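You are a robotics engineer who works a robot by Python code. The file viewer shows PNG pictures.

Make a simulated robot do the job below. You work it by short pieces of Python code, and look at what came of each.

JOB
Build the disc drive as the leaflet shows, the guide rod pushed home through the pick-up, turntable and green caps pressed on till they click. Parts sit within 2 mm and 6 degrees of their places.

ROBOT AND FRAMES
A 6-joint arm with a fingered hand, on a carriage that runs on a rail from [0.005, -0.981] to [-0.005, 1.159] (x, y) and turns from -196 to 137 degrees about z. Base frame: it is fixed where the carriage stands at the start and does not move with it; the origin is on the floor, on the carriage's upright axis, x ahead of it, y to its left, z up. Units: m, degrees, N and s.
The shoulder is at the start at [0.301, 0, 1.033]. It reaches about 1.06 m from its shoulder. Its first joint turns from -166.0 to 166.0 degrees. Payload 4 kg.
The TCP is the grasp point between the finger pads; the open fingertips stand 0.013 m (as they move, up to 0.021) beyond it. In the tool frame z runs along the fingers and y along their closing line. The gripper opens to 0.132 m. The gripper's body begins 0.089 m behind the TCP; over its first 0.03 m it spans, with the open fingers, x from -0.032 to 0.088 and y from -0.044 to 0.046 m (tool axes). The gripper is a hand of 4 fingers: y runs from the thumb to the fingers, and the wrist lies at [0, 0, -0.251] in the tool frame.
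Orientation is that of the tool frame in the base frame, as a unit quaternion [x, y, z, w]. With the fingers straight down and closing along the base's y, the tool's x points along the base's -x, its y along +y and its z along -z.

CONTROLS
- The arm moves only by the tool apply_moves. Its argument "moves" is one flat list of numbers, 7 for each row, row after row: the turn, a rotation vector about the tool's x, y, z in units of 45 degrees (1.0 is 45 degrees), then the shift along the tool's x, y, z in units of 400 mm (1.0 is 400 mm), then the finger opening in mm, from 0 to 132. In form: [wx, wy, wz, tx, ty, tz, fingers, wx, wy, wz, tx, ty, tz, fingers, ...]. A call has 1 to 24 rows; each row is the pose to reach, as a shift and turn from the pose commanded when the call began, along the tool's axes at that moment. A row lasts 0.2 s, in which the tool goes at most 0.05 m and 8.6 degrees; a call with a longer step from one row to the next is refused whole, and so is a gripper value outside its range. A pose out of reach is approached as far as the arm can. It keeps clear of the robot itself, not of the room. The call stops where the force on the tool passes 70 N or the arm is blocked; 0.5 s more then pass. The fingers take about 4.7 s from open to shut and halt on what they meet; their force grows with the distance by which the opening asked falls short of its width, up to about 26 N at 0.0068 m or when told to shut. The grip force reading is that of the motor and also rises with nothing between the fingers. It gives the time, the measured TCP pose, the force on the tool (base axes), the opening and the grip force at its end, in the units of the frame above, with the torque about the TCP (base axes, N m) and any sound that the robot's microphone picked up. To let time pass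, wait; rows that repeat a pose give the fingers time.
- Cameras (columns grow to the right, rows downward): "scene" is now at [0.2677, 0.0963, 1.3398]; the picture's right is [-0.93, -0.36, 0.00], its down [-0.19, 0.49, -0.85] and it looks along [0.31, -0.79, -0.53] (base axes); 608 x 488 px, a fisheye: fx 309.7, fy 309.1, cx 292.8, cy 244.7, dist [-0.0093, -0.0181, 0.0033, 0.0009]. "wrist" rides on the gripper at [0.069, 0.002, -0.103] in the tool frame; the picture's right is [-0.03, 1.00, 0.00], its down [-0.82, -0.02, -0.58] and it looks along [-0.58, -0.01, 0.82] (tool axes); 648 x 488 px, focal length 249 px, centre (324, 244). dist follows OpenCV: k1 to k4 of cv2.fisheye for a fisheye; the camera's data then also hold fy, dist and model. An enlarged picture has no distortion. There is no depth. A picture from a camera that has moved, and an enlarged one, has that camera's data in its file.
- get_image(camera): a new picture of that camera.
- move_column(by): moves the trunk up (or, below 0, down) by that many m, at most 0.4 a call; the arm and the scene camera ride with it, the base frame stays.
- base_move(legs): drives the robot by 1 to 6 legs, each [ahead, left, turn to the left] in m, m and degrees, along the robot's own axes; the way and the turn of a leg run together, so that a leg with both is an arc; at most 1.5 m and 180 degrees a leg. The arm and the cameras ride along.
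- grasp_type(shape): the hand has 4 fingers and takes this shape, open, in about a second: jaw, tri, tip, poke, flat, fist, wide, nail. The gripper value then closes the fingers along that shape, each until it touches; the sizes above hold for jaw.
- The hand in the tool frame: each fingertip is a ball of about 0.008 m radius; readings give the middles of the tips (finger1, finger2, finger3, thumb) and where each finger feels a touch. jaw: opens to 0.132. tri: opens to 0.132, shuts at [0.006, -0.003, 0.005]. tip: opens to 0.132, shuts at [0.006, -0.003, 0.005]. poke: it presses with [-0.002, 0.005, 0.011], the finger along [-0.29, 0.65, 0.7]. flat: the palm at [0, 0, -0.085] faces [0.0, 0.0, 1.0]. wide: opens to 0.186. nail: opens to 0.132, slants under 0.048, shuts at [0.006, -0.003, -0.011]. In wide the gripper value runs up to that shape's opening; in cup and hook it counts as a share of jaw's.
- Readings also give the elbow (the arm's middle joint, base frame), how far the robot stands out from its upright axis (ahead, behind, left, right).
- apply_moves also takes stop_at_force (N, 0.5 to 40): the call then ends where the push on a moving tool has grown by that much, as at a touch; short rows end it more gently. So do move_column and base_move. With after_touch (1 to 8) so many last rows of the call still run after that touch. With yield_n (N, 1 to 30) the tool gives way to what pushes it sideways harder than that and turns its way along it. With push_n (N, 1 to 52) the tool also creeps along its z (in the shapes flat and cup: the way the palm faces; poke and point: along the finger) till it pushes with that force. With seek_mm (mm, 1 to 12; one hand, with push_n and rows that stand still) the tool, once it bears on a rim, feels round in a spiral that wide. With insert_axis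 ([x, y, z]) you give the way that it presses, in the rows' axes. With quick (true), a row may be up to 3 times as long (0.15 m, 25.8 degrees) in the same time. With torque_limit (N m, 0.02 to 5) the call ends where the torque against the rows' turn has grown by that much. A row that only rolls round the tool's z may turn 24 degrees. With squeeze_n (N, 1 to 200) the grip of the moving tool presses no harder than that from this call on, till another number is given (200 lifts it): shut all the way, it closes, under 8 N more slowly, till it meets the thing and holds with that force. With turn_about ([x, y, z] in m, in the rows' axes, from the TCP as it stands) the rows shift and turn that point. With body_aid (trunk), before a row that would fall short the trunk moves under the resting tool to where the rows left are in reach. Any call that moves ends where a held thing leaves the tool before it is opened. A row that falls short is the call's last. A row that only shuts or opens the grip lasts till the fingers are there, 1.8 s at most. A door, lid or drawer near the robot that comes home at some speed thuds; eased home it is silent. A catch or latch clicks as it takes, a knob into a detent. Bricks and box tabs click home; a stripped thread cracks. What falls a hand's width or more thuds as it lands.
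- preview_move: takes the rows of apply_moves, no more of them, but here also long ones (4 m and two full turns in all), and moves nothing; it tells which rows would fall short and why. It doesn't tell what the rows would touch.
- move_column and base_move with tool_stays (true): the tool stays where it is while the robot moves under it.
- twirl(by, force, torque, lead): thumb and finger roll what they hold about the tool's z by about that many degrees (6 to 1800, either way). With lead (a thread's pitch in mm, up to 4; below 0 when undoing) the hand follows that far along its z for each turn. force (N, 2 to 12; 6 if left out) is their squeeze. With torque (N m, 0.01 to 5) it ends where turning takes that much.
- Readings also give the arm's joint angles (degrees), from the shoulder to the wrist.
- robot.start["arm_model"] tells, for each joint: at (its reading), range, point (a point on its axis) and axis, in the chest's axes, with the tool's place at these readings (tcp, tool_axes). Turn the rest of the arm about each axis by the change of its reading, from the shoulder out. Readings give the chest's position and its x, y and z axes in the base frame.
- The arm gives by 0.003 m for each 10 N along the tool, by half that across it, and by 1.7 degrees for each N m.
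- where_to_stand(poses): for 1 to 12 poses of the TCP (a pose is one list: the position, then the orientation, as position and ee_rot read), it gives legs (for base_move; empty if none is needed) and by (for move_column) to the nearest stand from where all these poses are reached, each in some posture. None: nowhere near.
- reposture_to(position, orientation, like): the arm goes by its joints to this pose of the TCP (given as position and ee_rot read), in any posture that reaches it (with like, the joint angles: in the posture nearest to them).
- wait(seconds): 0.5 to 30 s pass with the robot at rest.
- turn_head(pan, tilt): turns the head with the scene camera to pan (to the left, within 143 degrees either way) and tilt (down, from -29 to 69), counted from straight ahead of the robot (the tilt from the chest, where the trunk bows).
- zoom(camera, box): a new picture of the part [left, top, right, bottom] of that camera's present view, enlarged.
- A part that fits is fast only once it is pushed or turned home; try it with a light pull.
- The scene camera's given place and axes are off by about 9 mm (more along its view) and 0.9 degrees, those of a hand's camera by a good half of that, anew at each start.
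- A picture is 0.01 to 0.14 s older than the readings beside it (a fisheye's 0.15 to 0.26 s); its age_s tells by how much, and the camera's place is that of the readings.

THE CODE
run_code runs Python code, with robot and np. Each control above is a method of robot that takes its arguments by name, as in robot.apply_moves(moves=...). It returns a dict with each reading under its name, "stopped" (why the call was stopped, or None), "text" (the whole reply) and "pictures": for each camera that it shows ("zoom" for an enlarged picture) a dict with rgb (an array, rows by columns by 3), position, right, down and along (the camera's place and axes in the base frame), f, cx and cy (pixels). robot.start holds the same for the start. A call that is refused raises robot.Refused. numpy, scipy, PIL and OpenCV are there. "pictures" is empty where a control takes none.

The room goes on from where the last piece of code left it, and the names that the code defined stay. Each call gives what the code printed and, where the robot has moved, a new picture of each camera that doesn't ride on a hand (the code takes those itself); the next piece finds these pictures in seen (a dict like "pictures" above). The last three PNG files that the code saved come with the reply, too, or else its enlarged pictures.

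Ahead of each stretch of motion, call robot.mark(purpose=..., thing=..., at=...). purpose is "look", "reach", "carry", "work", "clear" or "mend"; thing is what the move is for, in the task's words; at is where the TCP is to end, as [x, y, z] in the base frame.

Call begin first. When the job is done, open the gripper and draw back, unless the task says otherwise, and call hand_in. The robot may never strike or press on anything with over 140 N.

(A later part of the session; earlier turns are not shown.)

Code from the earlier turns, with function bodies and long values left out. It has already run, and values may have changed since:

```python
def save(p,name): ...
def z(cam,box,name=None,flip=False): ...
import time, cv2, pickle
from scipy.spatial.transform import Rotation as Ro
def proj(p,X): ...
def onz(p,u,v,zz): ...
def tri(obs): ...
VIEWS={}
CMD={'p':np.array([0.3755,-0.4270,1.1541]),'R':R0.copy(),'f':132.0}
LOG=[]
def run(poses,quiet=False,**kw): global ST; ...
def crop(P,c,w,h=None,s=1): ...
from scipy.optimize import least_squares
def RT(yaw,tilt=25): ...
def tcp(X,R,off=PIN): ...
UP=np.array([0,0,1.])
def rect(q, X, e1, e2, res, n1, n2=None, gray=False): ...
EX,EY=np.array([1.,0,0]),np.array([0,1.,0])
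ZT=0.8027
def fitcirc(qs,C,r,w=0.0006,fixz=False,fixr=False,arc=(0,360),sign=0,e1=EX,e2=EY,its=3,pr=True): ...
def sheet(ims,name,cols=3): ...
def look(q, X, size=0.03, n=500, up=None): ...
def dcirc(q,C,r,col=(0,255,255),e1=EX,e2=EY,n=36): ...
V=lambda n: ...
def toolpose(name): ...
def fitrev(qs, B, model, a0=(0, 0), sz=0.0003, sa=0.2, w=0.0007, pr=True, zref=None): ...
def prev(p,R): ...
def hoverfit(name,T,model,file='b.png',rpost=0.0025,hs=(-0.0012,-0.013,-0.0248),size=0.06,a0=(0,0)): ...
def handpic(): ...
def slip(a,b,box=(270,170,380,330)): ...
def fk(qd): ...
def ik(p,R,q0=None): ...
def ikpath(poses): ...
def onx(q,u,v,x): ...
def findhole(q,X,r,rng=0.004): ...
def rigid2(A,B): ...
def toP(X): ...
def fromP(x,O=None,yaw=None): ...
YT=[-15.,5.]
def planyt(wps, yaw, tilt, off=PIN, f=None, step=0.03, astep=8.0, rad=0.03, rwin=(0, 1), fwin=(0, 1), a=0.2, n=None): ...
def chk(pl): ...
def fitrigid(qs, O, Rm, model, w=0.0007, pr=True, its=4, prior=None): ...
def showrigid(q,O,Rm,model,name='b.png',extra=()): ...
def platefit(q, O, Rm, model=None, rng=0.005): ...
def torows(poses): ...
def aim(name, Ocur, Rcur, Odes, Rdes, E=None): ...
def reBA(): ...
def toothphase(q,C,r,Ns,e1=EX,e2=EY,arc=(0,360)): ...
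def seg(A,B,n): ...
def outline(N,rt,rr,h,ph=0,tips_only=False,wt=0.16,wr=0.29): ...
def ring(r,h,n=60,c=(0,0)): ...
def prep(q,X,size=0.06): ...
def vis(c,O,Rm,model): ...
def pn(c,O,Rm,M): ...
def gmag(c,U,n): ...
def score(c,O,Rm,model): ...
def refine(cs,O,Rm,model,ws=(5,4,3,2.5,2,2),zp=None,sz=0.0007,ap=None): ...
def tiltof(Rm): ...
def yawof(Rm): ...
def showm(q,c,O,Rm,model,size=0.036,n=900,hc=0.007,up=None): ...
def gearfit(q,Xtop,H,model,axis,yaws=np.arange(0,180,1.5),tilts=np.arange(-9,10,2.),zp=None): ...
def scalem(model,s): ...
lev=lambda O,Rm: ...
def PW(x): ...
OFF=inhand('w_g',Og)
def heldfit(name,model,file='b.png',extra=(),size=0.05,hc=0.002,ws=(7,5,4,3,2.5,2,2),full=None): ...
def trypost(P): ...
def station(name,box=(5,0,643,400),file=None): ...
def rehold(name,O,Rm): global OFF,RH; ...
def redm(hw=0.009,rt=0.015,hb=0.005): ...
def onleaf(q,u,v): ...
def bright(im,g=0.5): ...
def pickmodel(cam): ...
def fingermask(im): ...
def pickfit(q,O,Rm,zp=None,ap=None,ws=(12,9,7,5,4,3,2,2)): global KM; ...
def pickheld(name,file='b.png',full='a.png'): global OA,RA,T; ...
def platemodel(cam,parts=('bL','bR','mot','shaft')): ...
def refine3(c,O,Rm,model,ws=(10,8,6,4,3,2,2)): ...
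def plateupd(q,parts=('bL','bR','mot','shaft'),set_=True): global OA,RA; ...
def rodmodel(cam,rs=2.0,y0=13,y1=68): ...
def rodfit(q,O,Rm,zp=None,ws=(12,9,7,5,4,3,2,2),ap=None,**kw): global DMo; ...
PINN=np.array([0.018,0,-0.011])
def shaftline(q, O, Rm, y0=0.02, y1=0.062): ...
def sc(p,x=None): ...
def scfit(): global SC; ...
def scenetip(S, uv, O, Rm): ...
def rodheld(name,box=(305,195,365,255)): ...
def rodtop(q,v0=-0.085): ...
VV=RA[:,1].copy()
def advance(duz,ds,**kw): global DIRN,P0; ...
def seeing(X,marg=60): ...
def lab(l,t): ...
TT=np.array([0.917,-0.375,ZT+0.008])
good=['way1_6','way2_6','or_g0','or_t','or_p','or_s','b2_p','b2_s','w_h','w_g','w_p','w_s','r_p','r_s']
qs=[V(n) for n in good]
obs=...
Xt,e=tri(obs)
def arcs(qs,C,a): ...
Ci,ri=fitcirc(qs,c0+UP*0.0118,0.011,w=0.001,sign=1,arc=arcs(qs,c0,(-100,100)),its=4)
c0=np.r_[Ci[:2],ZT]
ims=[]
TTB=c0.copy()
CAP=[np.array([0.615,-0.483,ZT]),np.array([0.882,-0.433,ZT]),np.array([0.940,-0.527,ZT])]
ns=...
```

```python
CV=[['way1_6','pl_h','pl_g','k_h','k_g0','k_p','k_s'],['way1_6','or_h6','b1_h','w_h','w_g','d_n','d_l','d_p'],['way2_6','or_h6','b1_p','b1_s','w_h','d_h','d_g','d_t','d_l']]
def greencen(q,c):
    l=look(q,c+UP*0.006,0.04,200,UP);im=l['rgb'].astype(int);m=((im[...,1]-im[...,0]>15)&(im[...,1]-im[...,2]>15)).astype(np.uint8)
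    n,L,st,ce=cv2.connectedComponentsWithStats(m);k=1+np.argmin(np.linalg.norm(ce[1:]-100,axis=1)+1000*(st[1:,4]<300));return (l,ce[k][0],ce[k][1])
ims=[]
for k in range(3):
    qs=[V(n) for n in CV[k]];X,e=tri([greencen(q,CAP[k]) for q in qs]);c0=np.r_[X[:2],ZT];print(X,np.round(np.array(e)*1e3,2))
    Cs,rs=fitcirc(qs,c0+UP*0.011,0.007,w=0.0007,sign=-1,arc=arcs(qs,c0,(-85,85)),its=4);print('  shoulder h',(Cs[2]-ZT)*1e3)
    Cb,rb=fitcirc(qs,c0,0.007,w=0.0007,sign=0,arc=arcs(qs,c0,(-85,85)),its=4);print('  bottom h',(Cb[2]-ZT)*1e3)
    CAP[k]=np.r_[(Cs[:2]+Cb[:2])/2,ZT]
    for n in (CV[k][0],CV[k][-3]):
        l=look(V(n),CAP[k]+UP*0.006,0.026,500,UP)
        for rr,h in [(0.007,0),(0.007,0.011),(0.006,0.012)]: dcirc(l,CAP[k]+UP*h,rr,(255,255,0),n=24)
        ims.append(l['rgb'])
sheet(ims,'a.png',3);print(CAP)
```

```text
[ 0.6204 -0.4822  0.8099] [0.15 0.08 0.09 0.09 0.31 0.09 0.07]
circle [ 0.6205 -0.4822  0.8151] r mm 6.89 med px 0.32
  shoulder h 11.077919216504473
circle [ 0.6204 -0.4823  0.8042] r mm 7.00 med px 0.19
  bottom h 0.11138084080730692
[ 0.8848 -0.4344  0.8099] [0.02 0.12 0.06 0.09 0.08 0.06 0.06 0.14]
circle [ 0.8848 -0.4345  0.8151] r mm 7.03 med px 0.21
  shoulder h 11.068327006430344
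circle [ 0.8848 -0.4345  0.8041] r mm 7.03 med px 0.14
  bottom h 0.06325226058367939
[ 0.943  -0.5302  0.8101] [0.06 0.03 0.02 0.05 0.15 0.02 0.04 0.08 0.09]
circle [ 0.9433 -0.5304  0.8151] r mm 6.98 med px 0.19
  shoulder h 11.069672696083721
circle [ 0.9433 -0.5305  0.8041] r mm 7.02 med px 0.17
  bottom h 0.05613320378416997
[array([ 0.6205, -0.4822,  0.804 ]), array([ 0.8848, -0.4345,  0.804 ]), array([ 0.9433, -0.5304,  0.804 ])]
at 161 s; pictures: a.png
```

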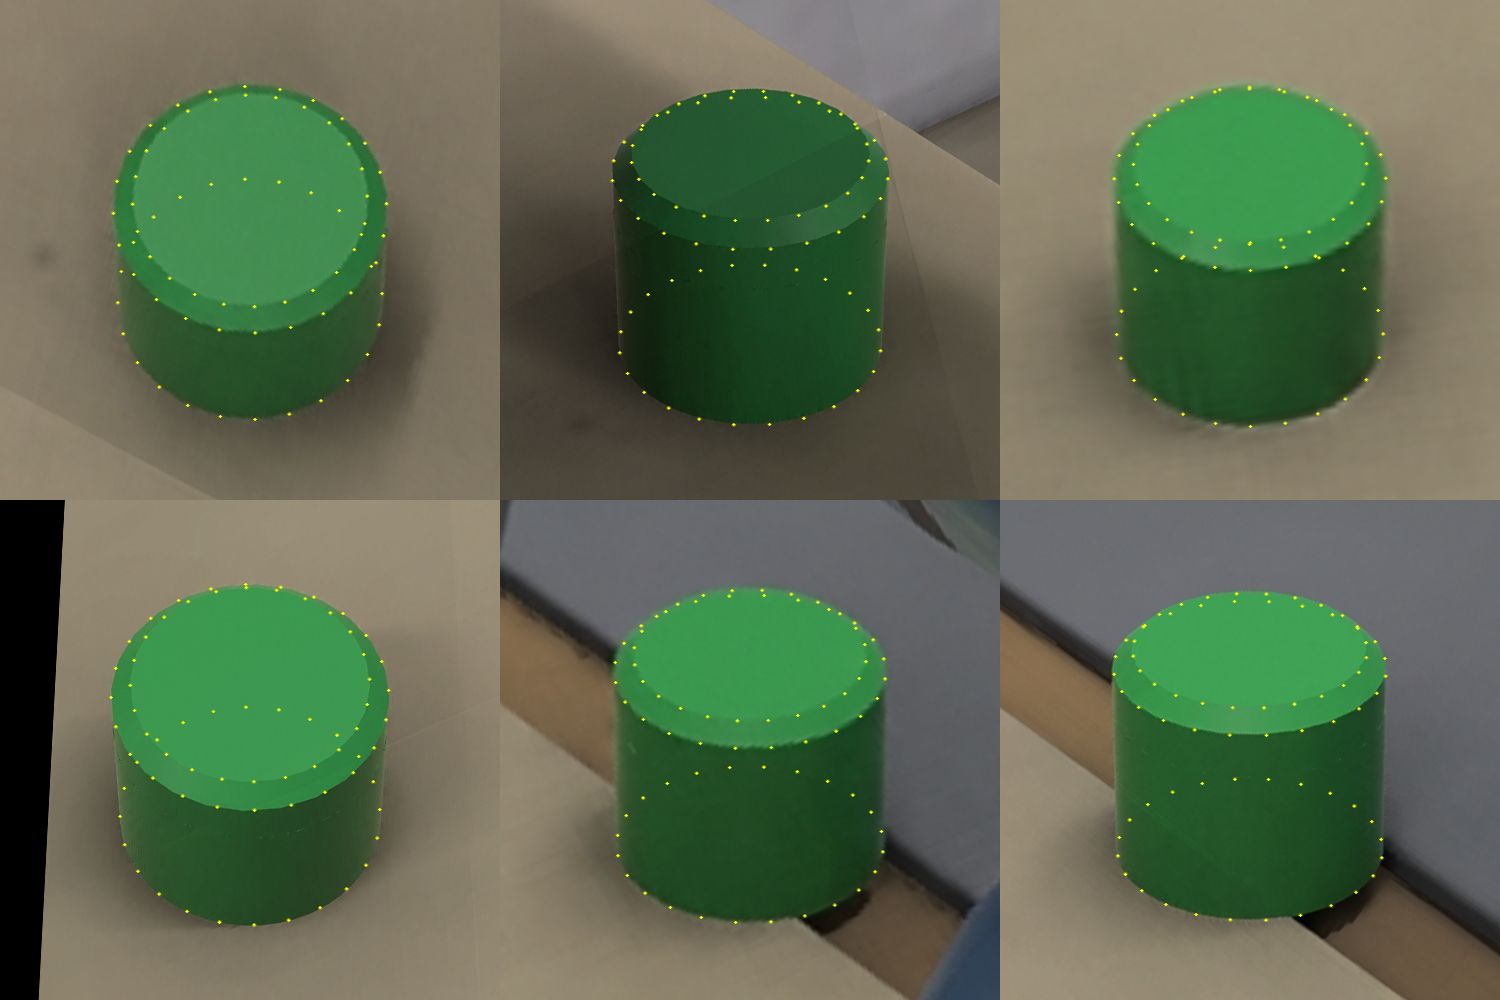

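```python
seen_=set()
for c,r_ in LOG:
    if r_.get('shape')=='nail' and (round(r_['opening'],3)) not in seen_:
        seen_.add(round(r_['opening'],3));print(c['f'],r_['opening'],r_['fingertips'][0],r_['fingertips'][3])
for n in ('d_n','d_t'):
    st=VIEWS[n]['st'];print(n,st['opening'],st['fingertips'])
l=look(V('way2_6'),np.array([0.95,-0.42,0.82]),0.28,900,UP);save(l,'a.png')
l2=look(V('w_g'),np.array([0.95,-0.42,0.82]),0.28,900,UP);save(l2,'b.png')
l3=look(V('d_h'),CAP[2],0.08,700,UP);save(l3,'c.png')
```

```text
24 0.0235 [0.0178, 0.0188, -0.0109] [0.0174, -0.02, -0.0109]
0 0.0054 [0.0181, 0.0106, -0.0123] [0.0176, -0.0125, -0.0116]
0.0 0.0043 [0.0174, 0.011, -0.0115] [0.0176, -0.0125, -0.0116]
0.0 0.0022 [0.0193, 0.0095, -0.0109] [0.0182, -0.0108, -0.0107]
d_n 0.0235 [[0.0178, 0.0188, -0.0109], [-0.0186, 0.0182, -0.0106], [-0.0174, -0.0192, -0.0113], [0.0174, -0.02, -0.0109]]
d_t 0.0241 [[0.0182, 0.0198, -0.0106], [-0.018, 0.0197, -0.0109], [-0.0188, -0.0198, -0.0109], [0.0174, -0.02, -0.0109]]
at 161 s; pictures: a.png, b.png, c.png
```

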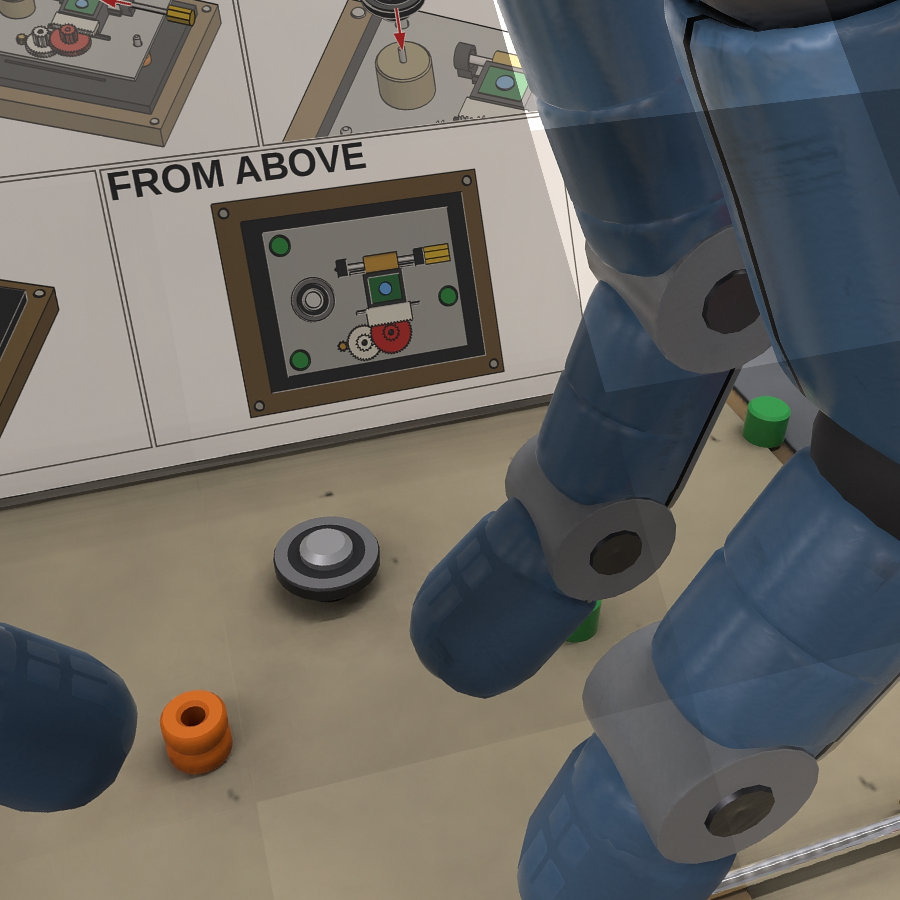

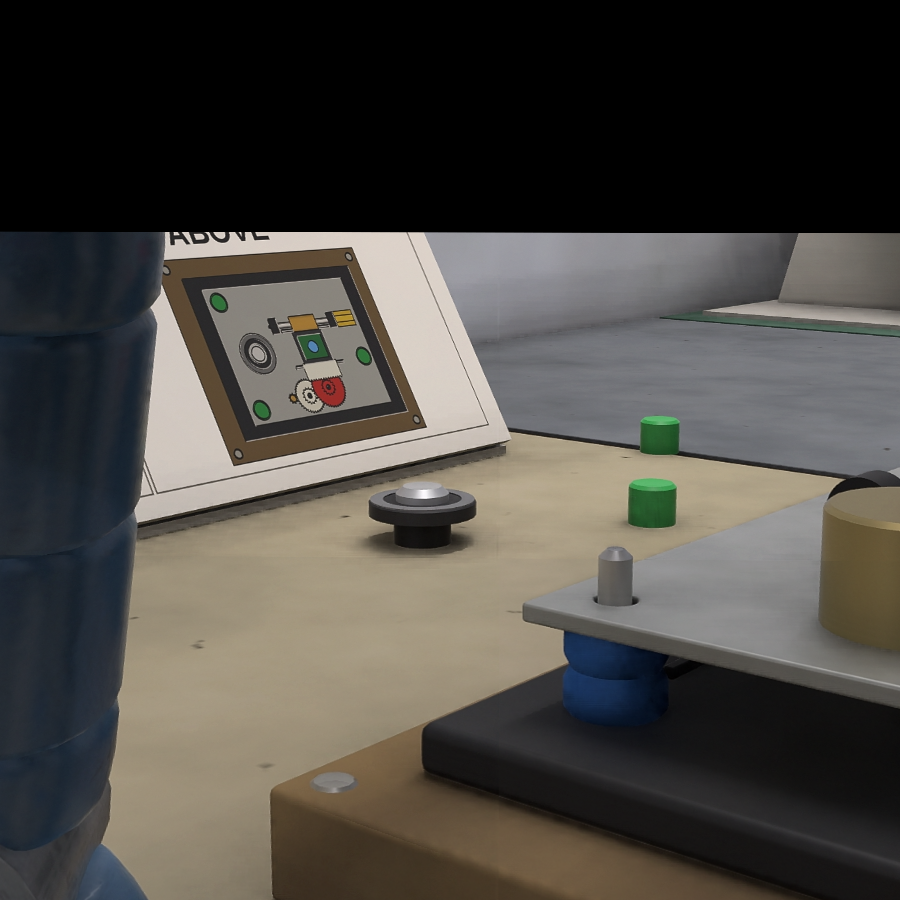

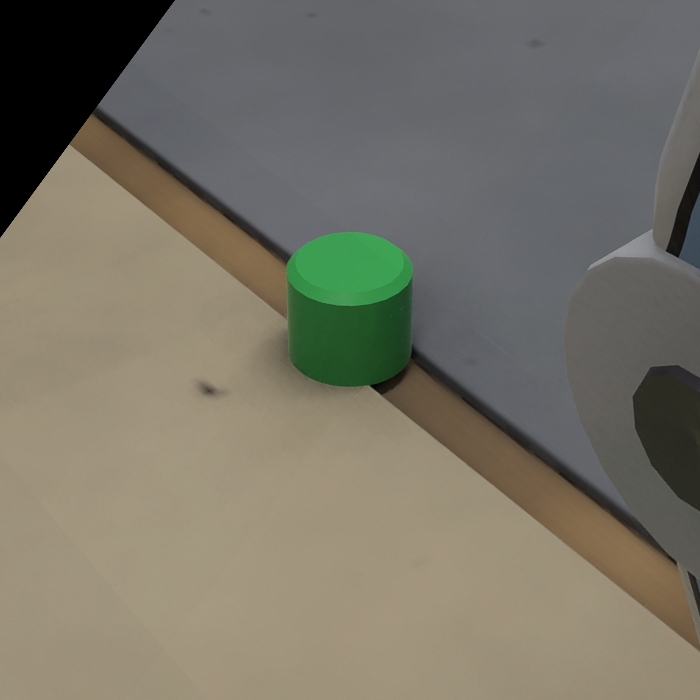

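```python
pts=[((224,213),(166,271)),((467,181),(344,256)),((493,364),(416,419)),((259,406),(239,454))]
LP=np.array([tri([(l,*a),(l2,*b)])[0] for a,b in pts]);print(LP)
e1=(LP[1]-LP[0]+LP[2]-LP[3]);e1/=np.linalg.norm(e1);e2=(LP[3]-LP[0]+LP[2]-LP[1]);e2-=e1*(e2@e1);e2/=np.linalg.norm(e2);LN=np.cross(e1,e2);print(e1,e2,LN)
print('corner',onz(l2,508,452,ZT))
LC=LP.mean(0)
ns=seeing(LC);print([(n,round(np.linalg.norm(V(n)['position']-LC),3)) for n in ns])
sheet([rect(V(n),LC,e1,e2,1e-4,950,760) for n in ('way2_6','or_g0')],'a.png',2)
```

```text
[[ 1.0206 -0.3682  0.875 ]
 [ 1.0216 -0.4494  0.8748]
 [ 0.9884 -0.4483  0.8217]
 [ 0.989  -0.3676  0.8216]]
[ 0.0015 -1.     -0.0011] [-0.5196  0.0001 -0.8544] [ 0.8544  0.0019 -0.5196]
corner [ 0.9844 -0.4943  0.804 ]
[('way1_6', np.float64(0.481)), ('way2_6', np.float64(0.352)), ('or_h6', np.float64(0.244)), ('or_g0', np.float64(0.267)), ('or_t', np.float64(0.266)), ('or_g', np.float64(0.266)), ('or_p', np.float64(0.388)), ('or_s', np.float64(0.38)), ('b1_h', np.float64(0.443)), ('b1_g', np.float64(0.44)), ('b1_p', np.float64(0.38)), ('b1_s', np.float64(0.374)), ('b2_h', np.float64(0.523)), ('b2_g', np.float64(0.521)), ('b2_p', np.float64(0.438)), ('b2_p2', np.float64(0.439)), ('b2_s', np.float64(0.433)), ('pl_p', np.float64(0.406)), ('pl_p2', np.float64(0.403)), ('pl_s', np.float64(0.4)), ('w_h', np.float64(0.524)), ('w_g0', np.float64(0.519)), ('w_g', np.float64(0.519)), ('r_p', np.float64(0.38))]
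at 161 s; pictures: a.png
```

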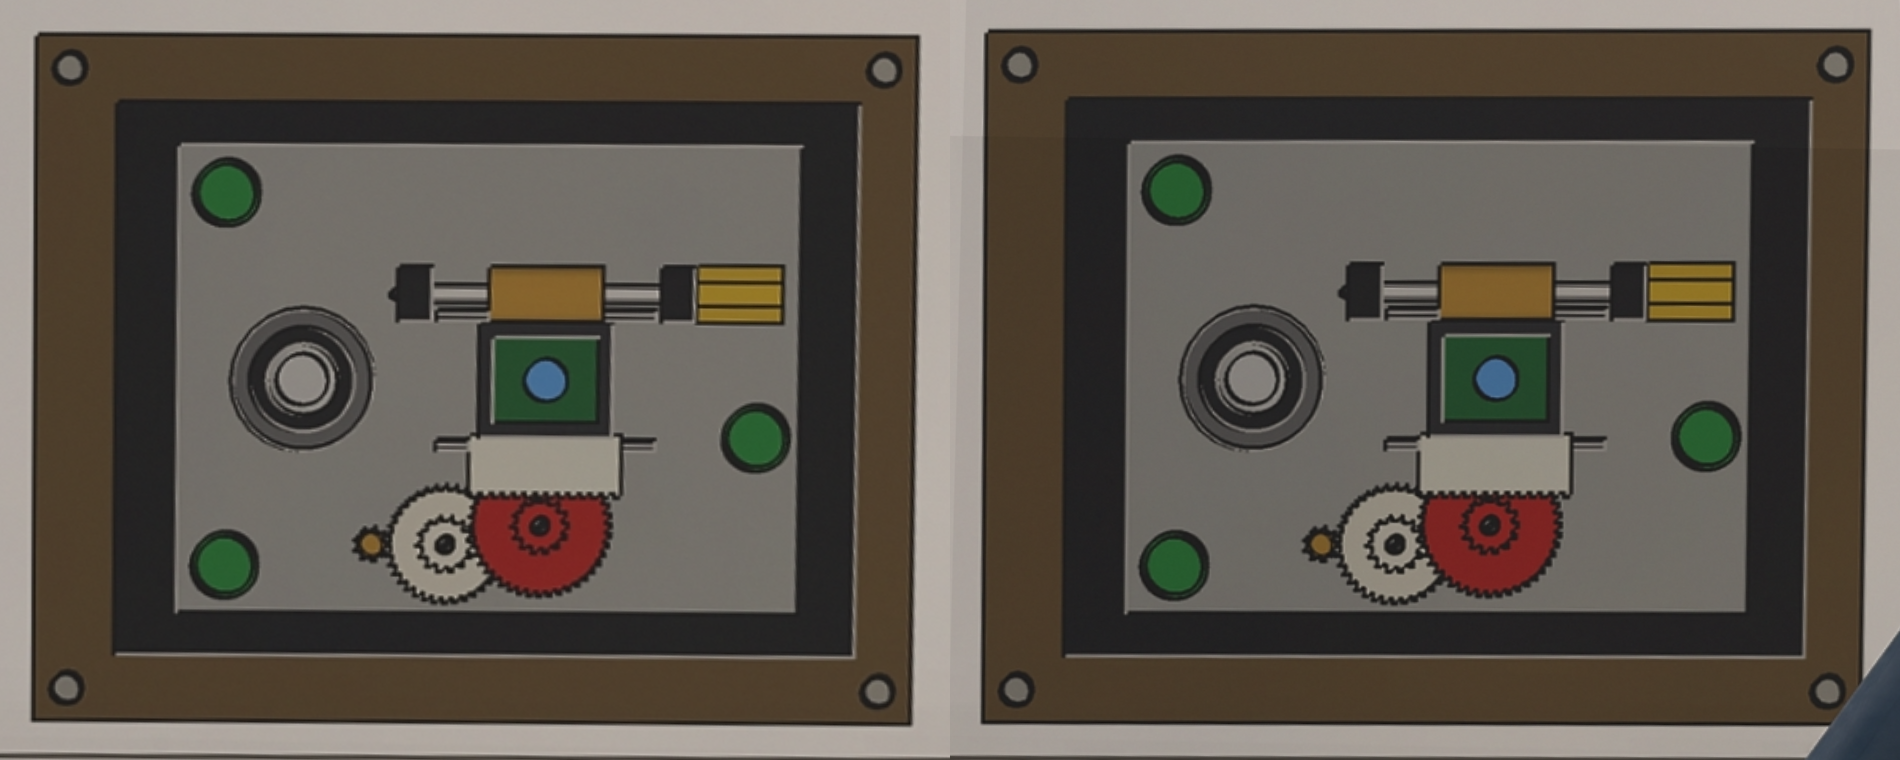

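```python
def ytof(R):
    o=least_squares(lambda x:Ro.from_matrix(RT(*x).T@R).as_rotvec(),list(map(float,YT)));return list(o.x)
YT[:]=ytof(CMD['R']);print(YT)
for X,yaw,t in [(TTB+UP*0.009,-20,10),(PW([0,-0.016,0.026]),-20,10),(CAP[1]+UP*0.008,-35,10),(CAP[2]+UP*0.008,-38,10),(CAP[2]+UP*0.008,-38,20),(CAP[0]+UP*0.008,-60,10),(PW([0.039,0,0.008]),-38,10),(PW([-0.039,0,0.008]),-38,10),(PW([-0.039,0,0.008]),-150,10),(PW([-0.012,-0.111,0.008]),-60,10),(PW([-0.012,-0.111,0.008]),-130,10)]:
    R=RT(yaw,t);qq,e=ik(tcp(X,R,PINN),R,None);print(X,yaw,t,np.round(qq,1),e)
pin0=CMD['p']+CMD['R']@PINN
pl=planyt([pin0+UP*0.04,TTB+UP*0.06+np.array([-0.02,0.004,0]),TTB+UP*0.03],-20,10,off=PINN,f=42,rwin=(0.2,0.95),fwin=(0.2,0.8),rad=0.025)
chk(pl)
```

```text
[np.float64(-89.0511719200868), np.float64(2.5545756124849595)]
[ 0.9217 -0.3739  0.813 ] -20 10 [  31.5   55.7    0.    70.     2.8   44.6 -103.4] 0.0
[ 0.7257 -0.2519  0.8731] -20 10 [  31.3   25.9    0.   118.9    4.6   25.4 -105.3] 0.0
[ 0.8848 -0.4345  0.812 ] -35 10 [ 36.8  56.1   0.   69.2   0.4  44.7 -92.1] 0.0
[ 0.9433 -0.5304  0.812 ] -38 10 [ 39.7  83.3   0.   11.5   0.3  74.5 -91.7] 2.26
[ 0.9433 -0.5304  0.812 ] -38 20 [ 39.7  67.7   0.   45.8   0.8  46.5 -92.2] 0.0
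[ 0.6205 -0.4822  0.812 ] -60 10 [ 56.4  39.9  -0.  104.3  -1.4  25.9 -85.1] 0.0
[ 0.7647 -0.236   0.8551] -38 10 [ 26.5  30.2  -0.  114.7  -4.6  25.4 -74.5] 0.0
[ 0.6867 -0.2359  0.8551] -38 10 [ 31.2  24.2   0.  126.6  -3.6  19.3 -79.9] 0.0
[ 0.6867 -0.2359  0.8551] -150 10 [ 29.   27.3   0.  120.5 -13.9  38.2  42.5] 0.0
[ 0.7137 -0.3469  0.8551] -60 10 [ 39.2  32.1  -0.  111.   -7.6  27.8 -62.8] 0.0
[ 0.7137 -0.3469  0.8551] -130 10 [ 37.6  34.3  -0.  106.6 -15.5  40.6  14.3] 0.0
rows 15 max step mm 22.307310992464437 deg 7.716757321785904
q end [  31.5   54.1    0.    69.7    2.7   46.4 -103.2    0. ] max dq [1.1 2.3 0.  3.6 1.5 2.3 8.4 0. ] min [  31.5   34.1    0.    69.7   -3.6   40.8 -103.2    0. ] max [ 38.   54.1   0.  101.8   2.7  47.9 -36.6   0. ]
every row is in reach
fingertips at the last pose, as now bent (base frame): [[0.924, -0.363, 0.831], [0.955, -0.38, 0.838], [0.952, -0.389, 0.838], [0.917, -0.383, 0.831]]
at 161 s; pictures: scene
```

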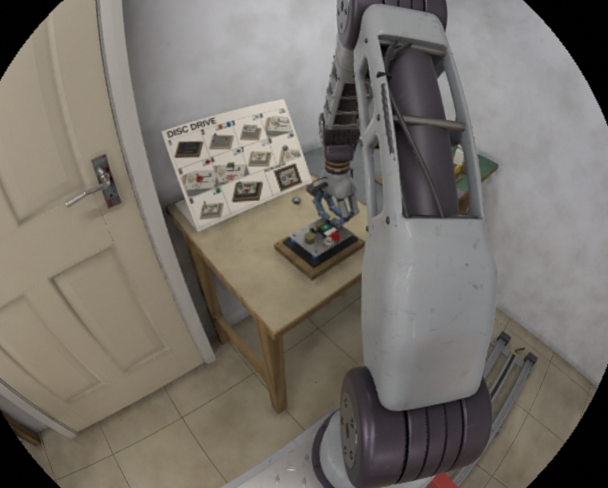

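```python
robot.mark(purpose='clear',thing='guide rod',at=(CMD['p']+UP*0.02).tolist())
p0=CMD['p'].copy();R_=CMD['R'].copy()
r=run([(p0-VV*0.0005,R_,6),(p0-VV*0.0005,R_,13),(p0-VV*0.0007+UP*0.003,R_,13),(p0-VV*0.001+UP*0.010,R_,14),(p0-VV*0.001+UP*0.02,R_,18)],squeeze_n=10)
pin0=CMD['p']+CMD['R']@PINN
pl=planyt([pin0+UP*0.02,TTB+UP*0.06+np.array([-0.02,0.004,0]),TTB+UP*0.032],-3,10,off=PINN,f=42,rwin=(0.05,0.95),fwin=(0.0,0.7),rad=0.025)
chk(pl)
robot.mark(purpose='reach',thing='turntable',at=tcp(TTB+UP*0.009,RT(-3,10),PINN).tolist())
r=run(pl);YT[:]=[-3,10]
q=station('t_h',file='a.png')
save(crop(z('scene',[290,195,360,265]),(304,304),608,608,2),'c.png')
```

```text
t 163.5 pos [0.7436, -0.3567, 0.8662] err(mm) [-1.8  1.3 -2.7] rot err [ 0.05 -0.3  -0.16] F [0.2, 0.9, -0.5] T [-0.03, 0.04, 0.01] open 0.0175 gf 0.2 stopped None
    fingertips: [[0.0186, 0.017, -0.0105], [-0.0174, 0.0166, -0.0114], [-0.0182, -0.0173, -0.011], [0.0181, -0.0167, -0.0104]]
    joint angles: [37.7, 34.7, 0.0, 101.0, -3.9, 43.7, -35.6]
    joints allow a turn about the tool's z of: [200.0, -130.0]
rows 15 max step mm 20.72362460296704 deg 7.997421764842831
q end [  32.    54.3   -0.    69.     6.5   48.2 -123.     0. ] max dq [0.9 2.3 0.  3.5 1.7 0.9 8.7 0. ] min [  32.    33.5   -0.    69.    -3.3   43.1 -123.     0. ] max [ 38.   54.3  -0.  101.1   6.5  48.2 -37.    0. ]
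every row is in reach
fingertips at the last pose, as now bent (base frame): [[0.921, -0.355, 0.833], [0.957, -0.357, 0.839], [0.955, -0.391, 0.839], [0.919, -0.389, 0.833]]
t 167.2 pos [0.94, -0.3731, 0.8261] err(mm) [-1.3  1.9 -2.2] rot err [-0.29 -0.09 -0.25] F [0.9, 0.3, -0.5] T [0.0, 0.03, -0.02] open 0.0404 gf 0.1 stopped None
    fingertips: [[0.0186, 0.0285, -0.0099], [-0.0182, 0.0288, -0.0104], [-0.0186, -0.0289, -0.0115], [0.0186, -0.0295, -0.0104]]
    joint angles: [31.9, 53.9, 0.0, 70.1, 6.2, 47.2, -122.5]
    joints allow a turn about the tool's z of: [290.0, -50.0]
t_h {'tb': 5, 'lf': 23, 'post': 0} n 28 out 0 med 0.44 d [ 0.07 -0.01 -0.02] [ 1.4 -0.9 -0.1] | tcp-cmd mm [-2.29  0.42 -2.56] rot [-0.35 -0.05 -0.26]
at 167 s; pictures: scene, a.png, c.png
```

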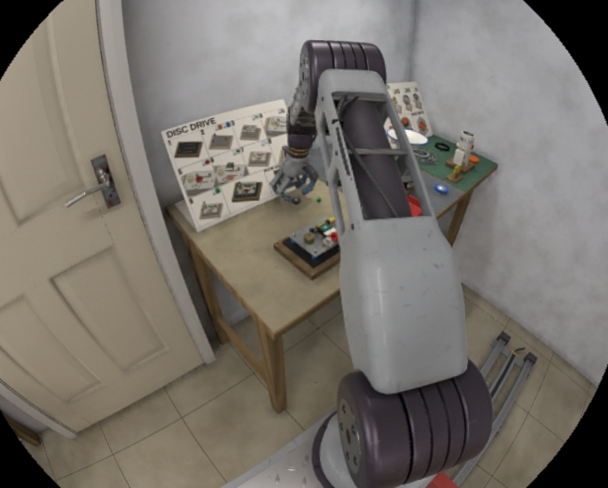

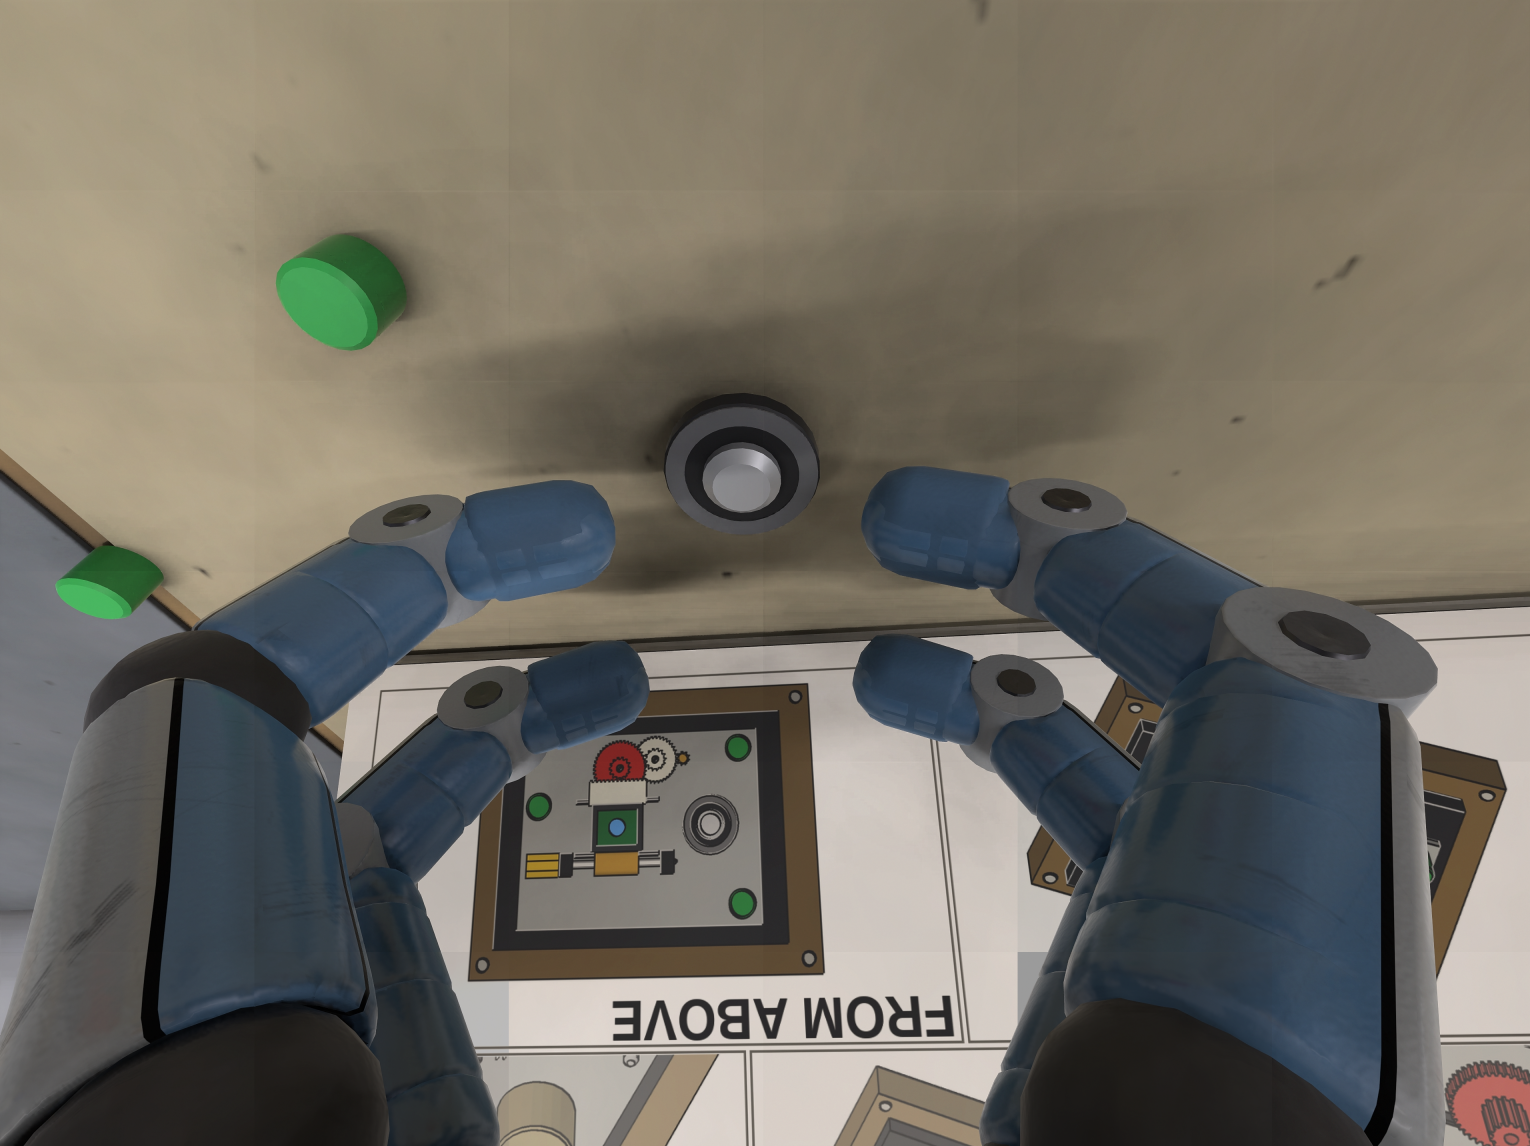

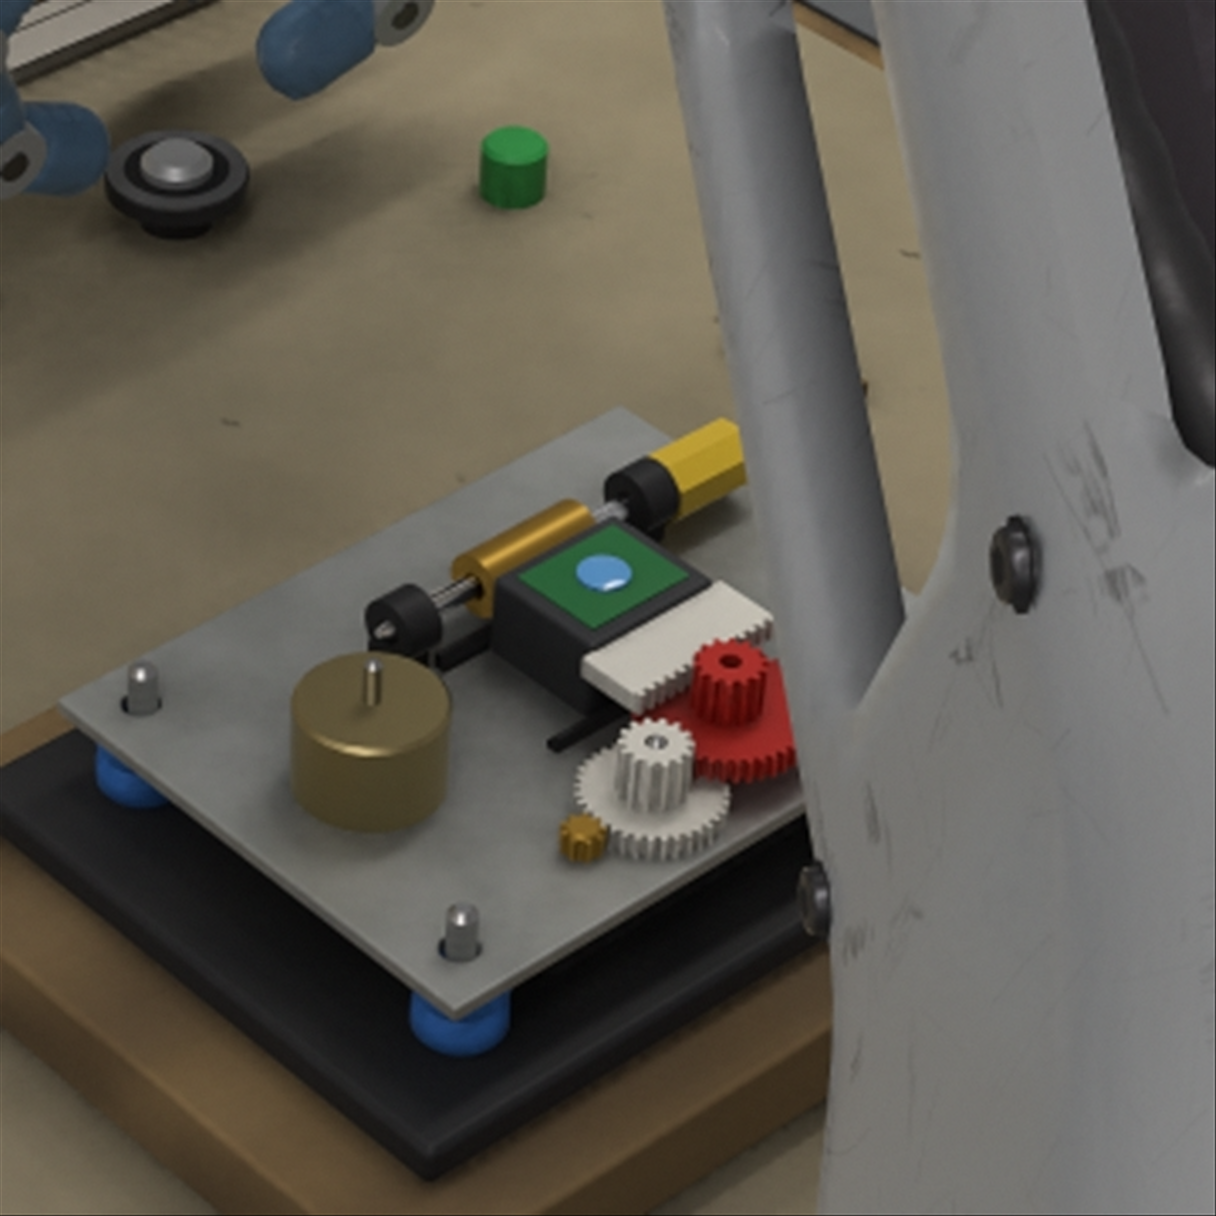

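```python
TM=[(0.01095,0.0124,(0,360),1),(0.01456,0.0124,(-50,50),-1),(0.00745,0.014,(0,360),-1),(0.015,0.008,(-50,50),1)]
B,a=fitrev([q],TTB,TM,sa=0.002,sz=0.0001)
p,R=toolpose('t_h');print('rod OFF',OFF*1e3,'pinch-B',(p+R@PINN-B)*1e3)
c=crop(q,(740/0.4,590/0.4),1500,1000);c['rgb']=c['rgb'].copy()
for sx in (1,-1):
    for sy in (1,-1):
        X=p+R@np.array([0.018*sx,0.029*sy,-0.0107]);u=proj(c,X);d=X-c['position'];d/=np.linalg.norm(d);e1_=np.cross(d,EX);e1_/=np.linalg.norm(e1_)
        dcirc(c,X,0.008,(255,255,0),e1_,np.cross(d,e1_));dcirc(c,X-R[:,2]*0.0017,0.008,(0,255,255),e1_,np.cross(d,e1_))
for r_,h,_,_ in TM: dcirc(c,B+UP*h,r_)
save(c,'a.png')
```

```text
bottom [ 921.66 -373.91  803.99] tilt deg [-0.02  0.04] med px [0.18, 1.88, 0.53, 0.56]
rod OFF [ 16.4845  -0.9046 -11.2708] pinch-B [-2.2757  0.5335 29.4804]
at 167 s; pictures: a.png
```

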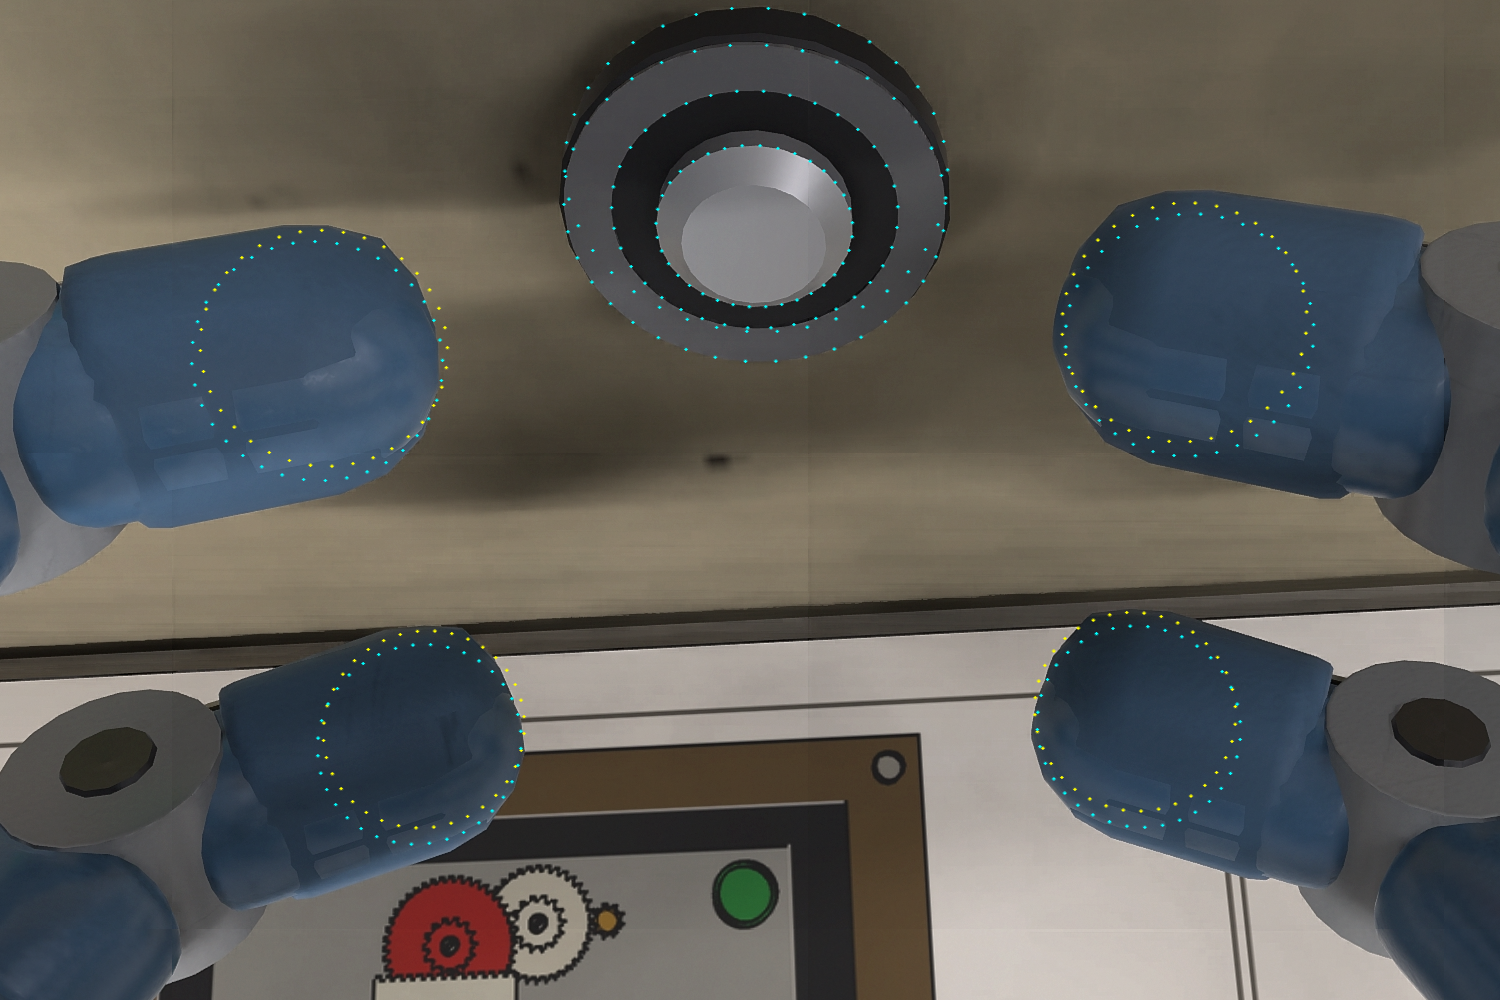

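```python
PINN=np.array([0.018,-0.0006,-0.011])
def toward(name,X,gain=0.75,Eb=np.array([-0.0008,0,-0.0019])):
    p,R=toolpose(name);E=(p+R@PINN)-(CMD['p']+CMD['R']@PINN);E=Eb+(E-Eb)*gain
    return np.array(X)-E
G=TTB+UP*0.0093
pl=planyt([toward('t_h',G)],-3,10,off=PINN,f=36,step=0.008);print(len(pl))
r=run(pl)
q=station('t_g0');p,R=toolpose('t_g0');B,a=fitrev([q],TTB,TM,sa=0.002,sz=0.0001);print('pinch-B',(p+R@PINN-B)*1e3)
save(crop(q,(740/0.4,560/0.4),1500,1000),'a.png');save(z('scene',[280,175,320,215]),'c.png')
```

```text
4
t 168.4 pos [0.9413, -0.3727, 0.8041] err(mm) [-1.9  2.1 -3.9] rot err [-0.29 -0.09 -0.25] F [0.3, 0.0, -0.9] T [0.02, -0.02, -0.02] open 0.0349 gf 0.0 stopped None
    fingertips: [[0.0181, 0.025, -0.0118], [-0.0185, 0.0246, -0.0112], [-0.0181, -0.0248, -0.0111], [0.0193, -0.0255, -0.0115]]
    joint angles: [31.8, 55.8, 0.0, 69.8, 6.3, 45.6, -122.6]
    joints allow a turn about the tool's z of: [290.0, -50.0]
t_g0 {'tb': 5, 'lf': 13, 'post': 0} n 18 out 0 med 0.58 d [ 0.    0.1  -0.08] [ 0.  -0.3  0.4] | tcp-cmd mm [-1.89  0.68 -3.64] rot [-0.34 -0.01 -0.26]
bottom [ 921.67 -373.92  804.01] tilt deg [-0.03  0.03] med px [0.21, 0.44, 0.45, 0.47]
pinch-B [0.0385 0.383  8.1033]
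at 168 s; pictures: scene, a.png, c.png
```

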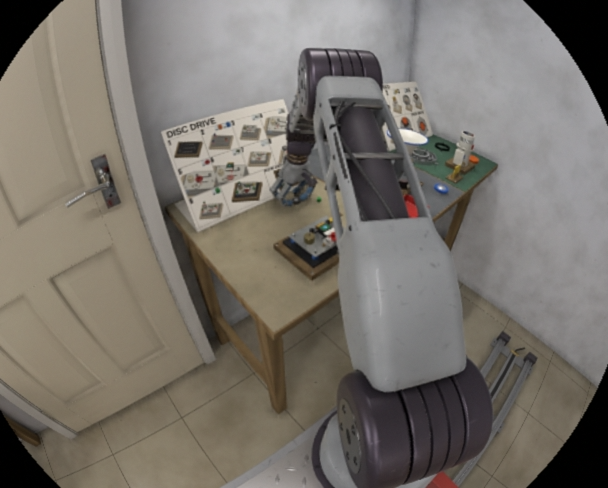

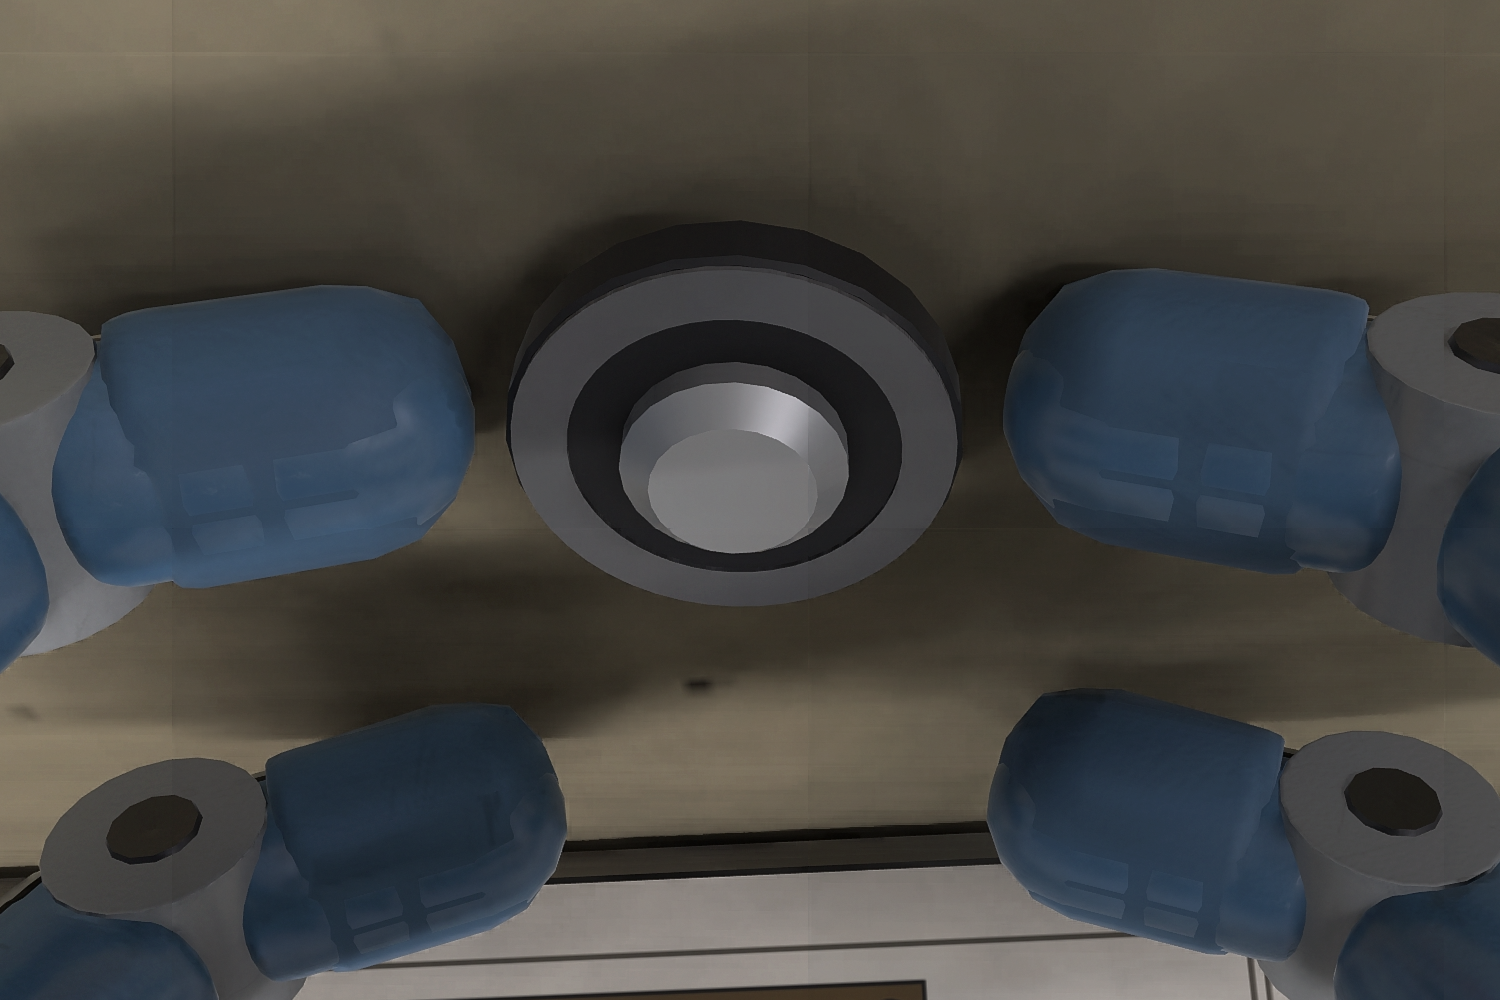

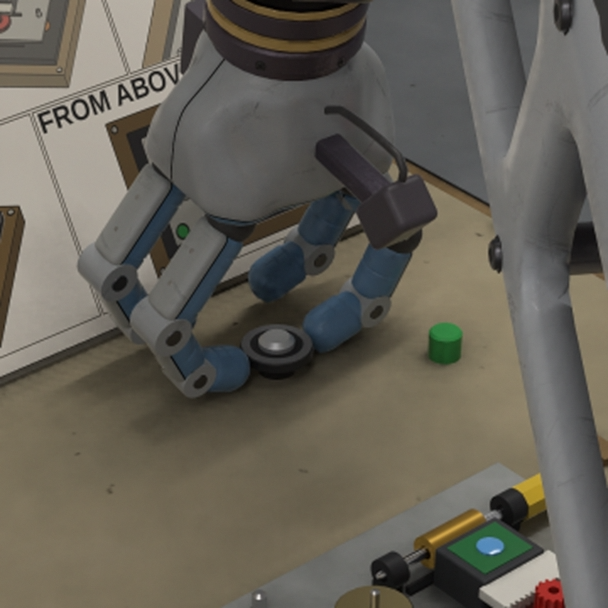

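```python
pg=CMD['p']+np.array([0,-0.0002,0.0007])
r=run([(pg,CMD['R'],32),(pg,CMD['R'],0)],squeeze_n=10)
q=station('t_g');p,R=toolpose('t_g');B,a=fitrev([q],TTB,TM,sz=0.0002);print('pinch-B',(p+R@PINN-B)*1e3)
save(crop(q,(740/0.4,560/0.4),1500,1000),'a.png');save(z('scene',[280,175,320,215]),'c.png')
```

```text
t 170.9 pos [0.9417, -0.3739, 0.8058] err(mm) [-1.5  1.1 -2.9] rot err [-0.29 -0.09 -0.25] F [0.0, -0.1, -0.1] T [-0.03, 0.01, 0.01] open 0.0115 gf 9.8 stopped None
    fingertips: [[0.0177, 0.02, -0.0107], [-0.0175, 0.0051, -0.0114], [-0.017, -0.0055, -0.0112], [0.0177, -0.0192, -0.0111]]
    touch: [[0.0185, 0.0165, -0.0106], -, -, [0.0183, -0.0142, -0.0109]]
    joint angles: [31.9, 55.8, 0.0, 69.6, 6.3, 45.8, -122.7]
    joints allow a turn about the tool's z of: [290.0, -50.0]
t_g {'tb': 4, 'lf': 14, 'post': 0} n 18 out 0 med 0.72 d [-0.08  0.08  0.03] [ 0.4 -0.1 -0. ] | tcp-cmd mm [-1.82 -0.47 -3.06] rot [-0.35 -0.02 -0.27]
bottom [ 922.01 -373.18  804.47] tilt deg [0.98 0.24] med px [0.23, 2.87, 0.6, 0.22]
pinch-B [-0.2416 -1.7062  8.9125]
at 171 s; pictures: scene, a.png, c.png
```

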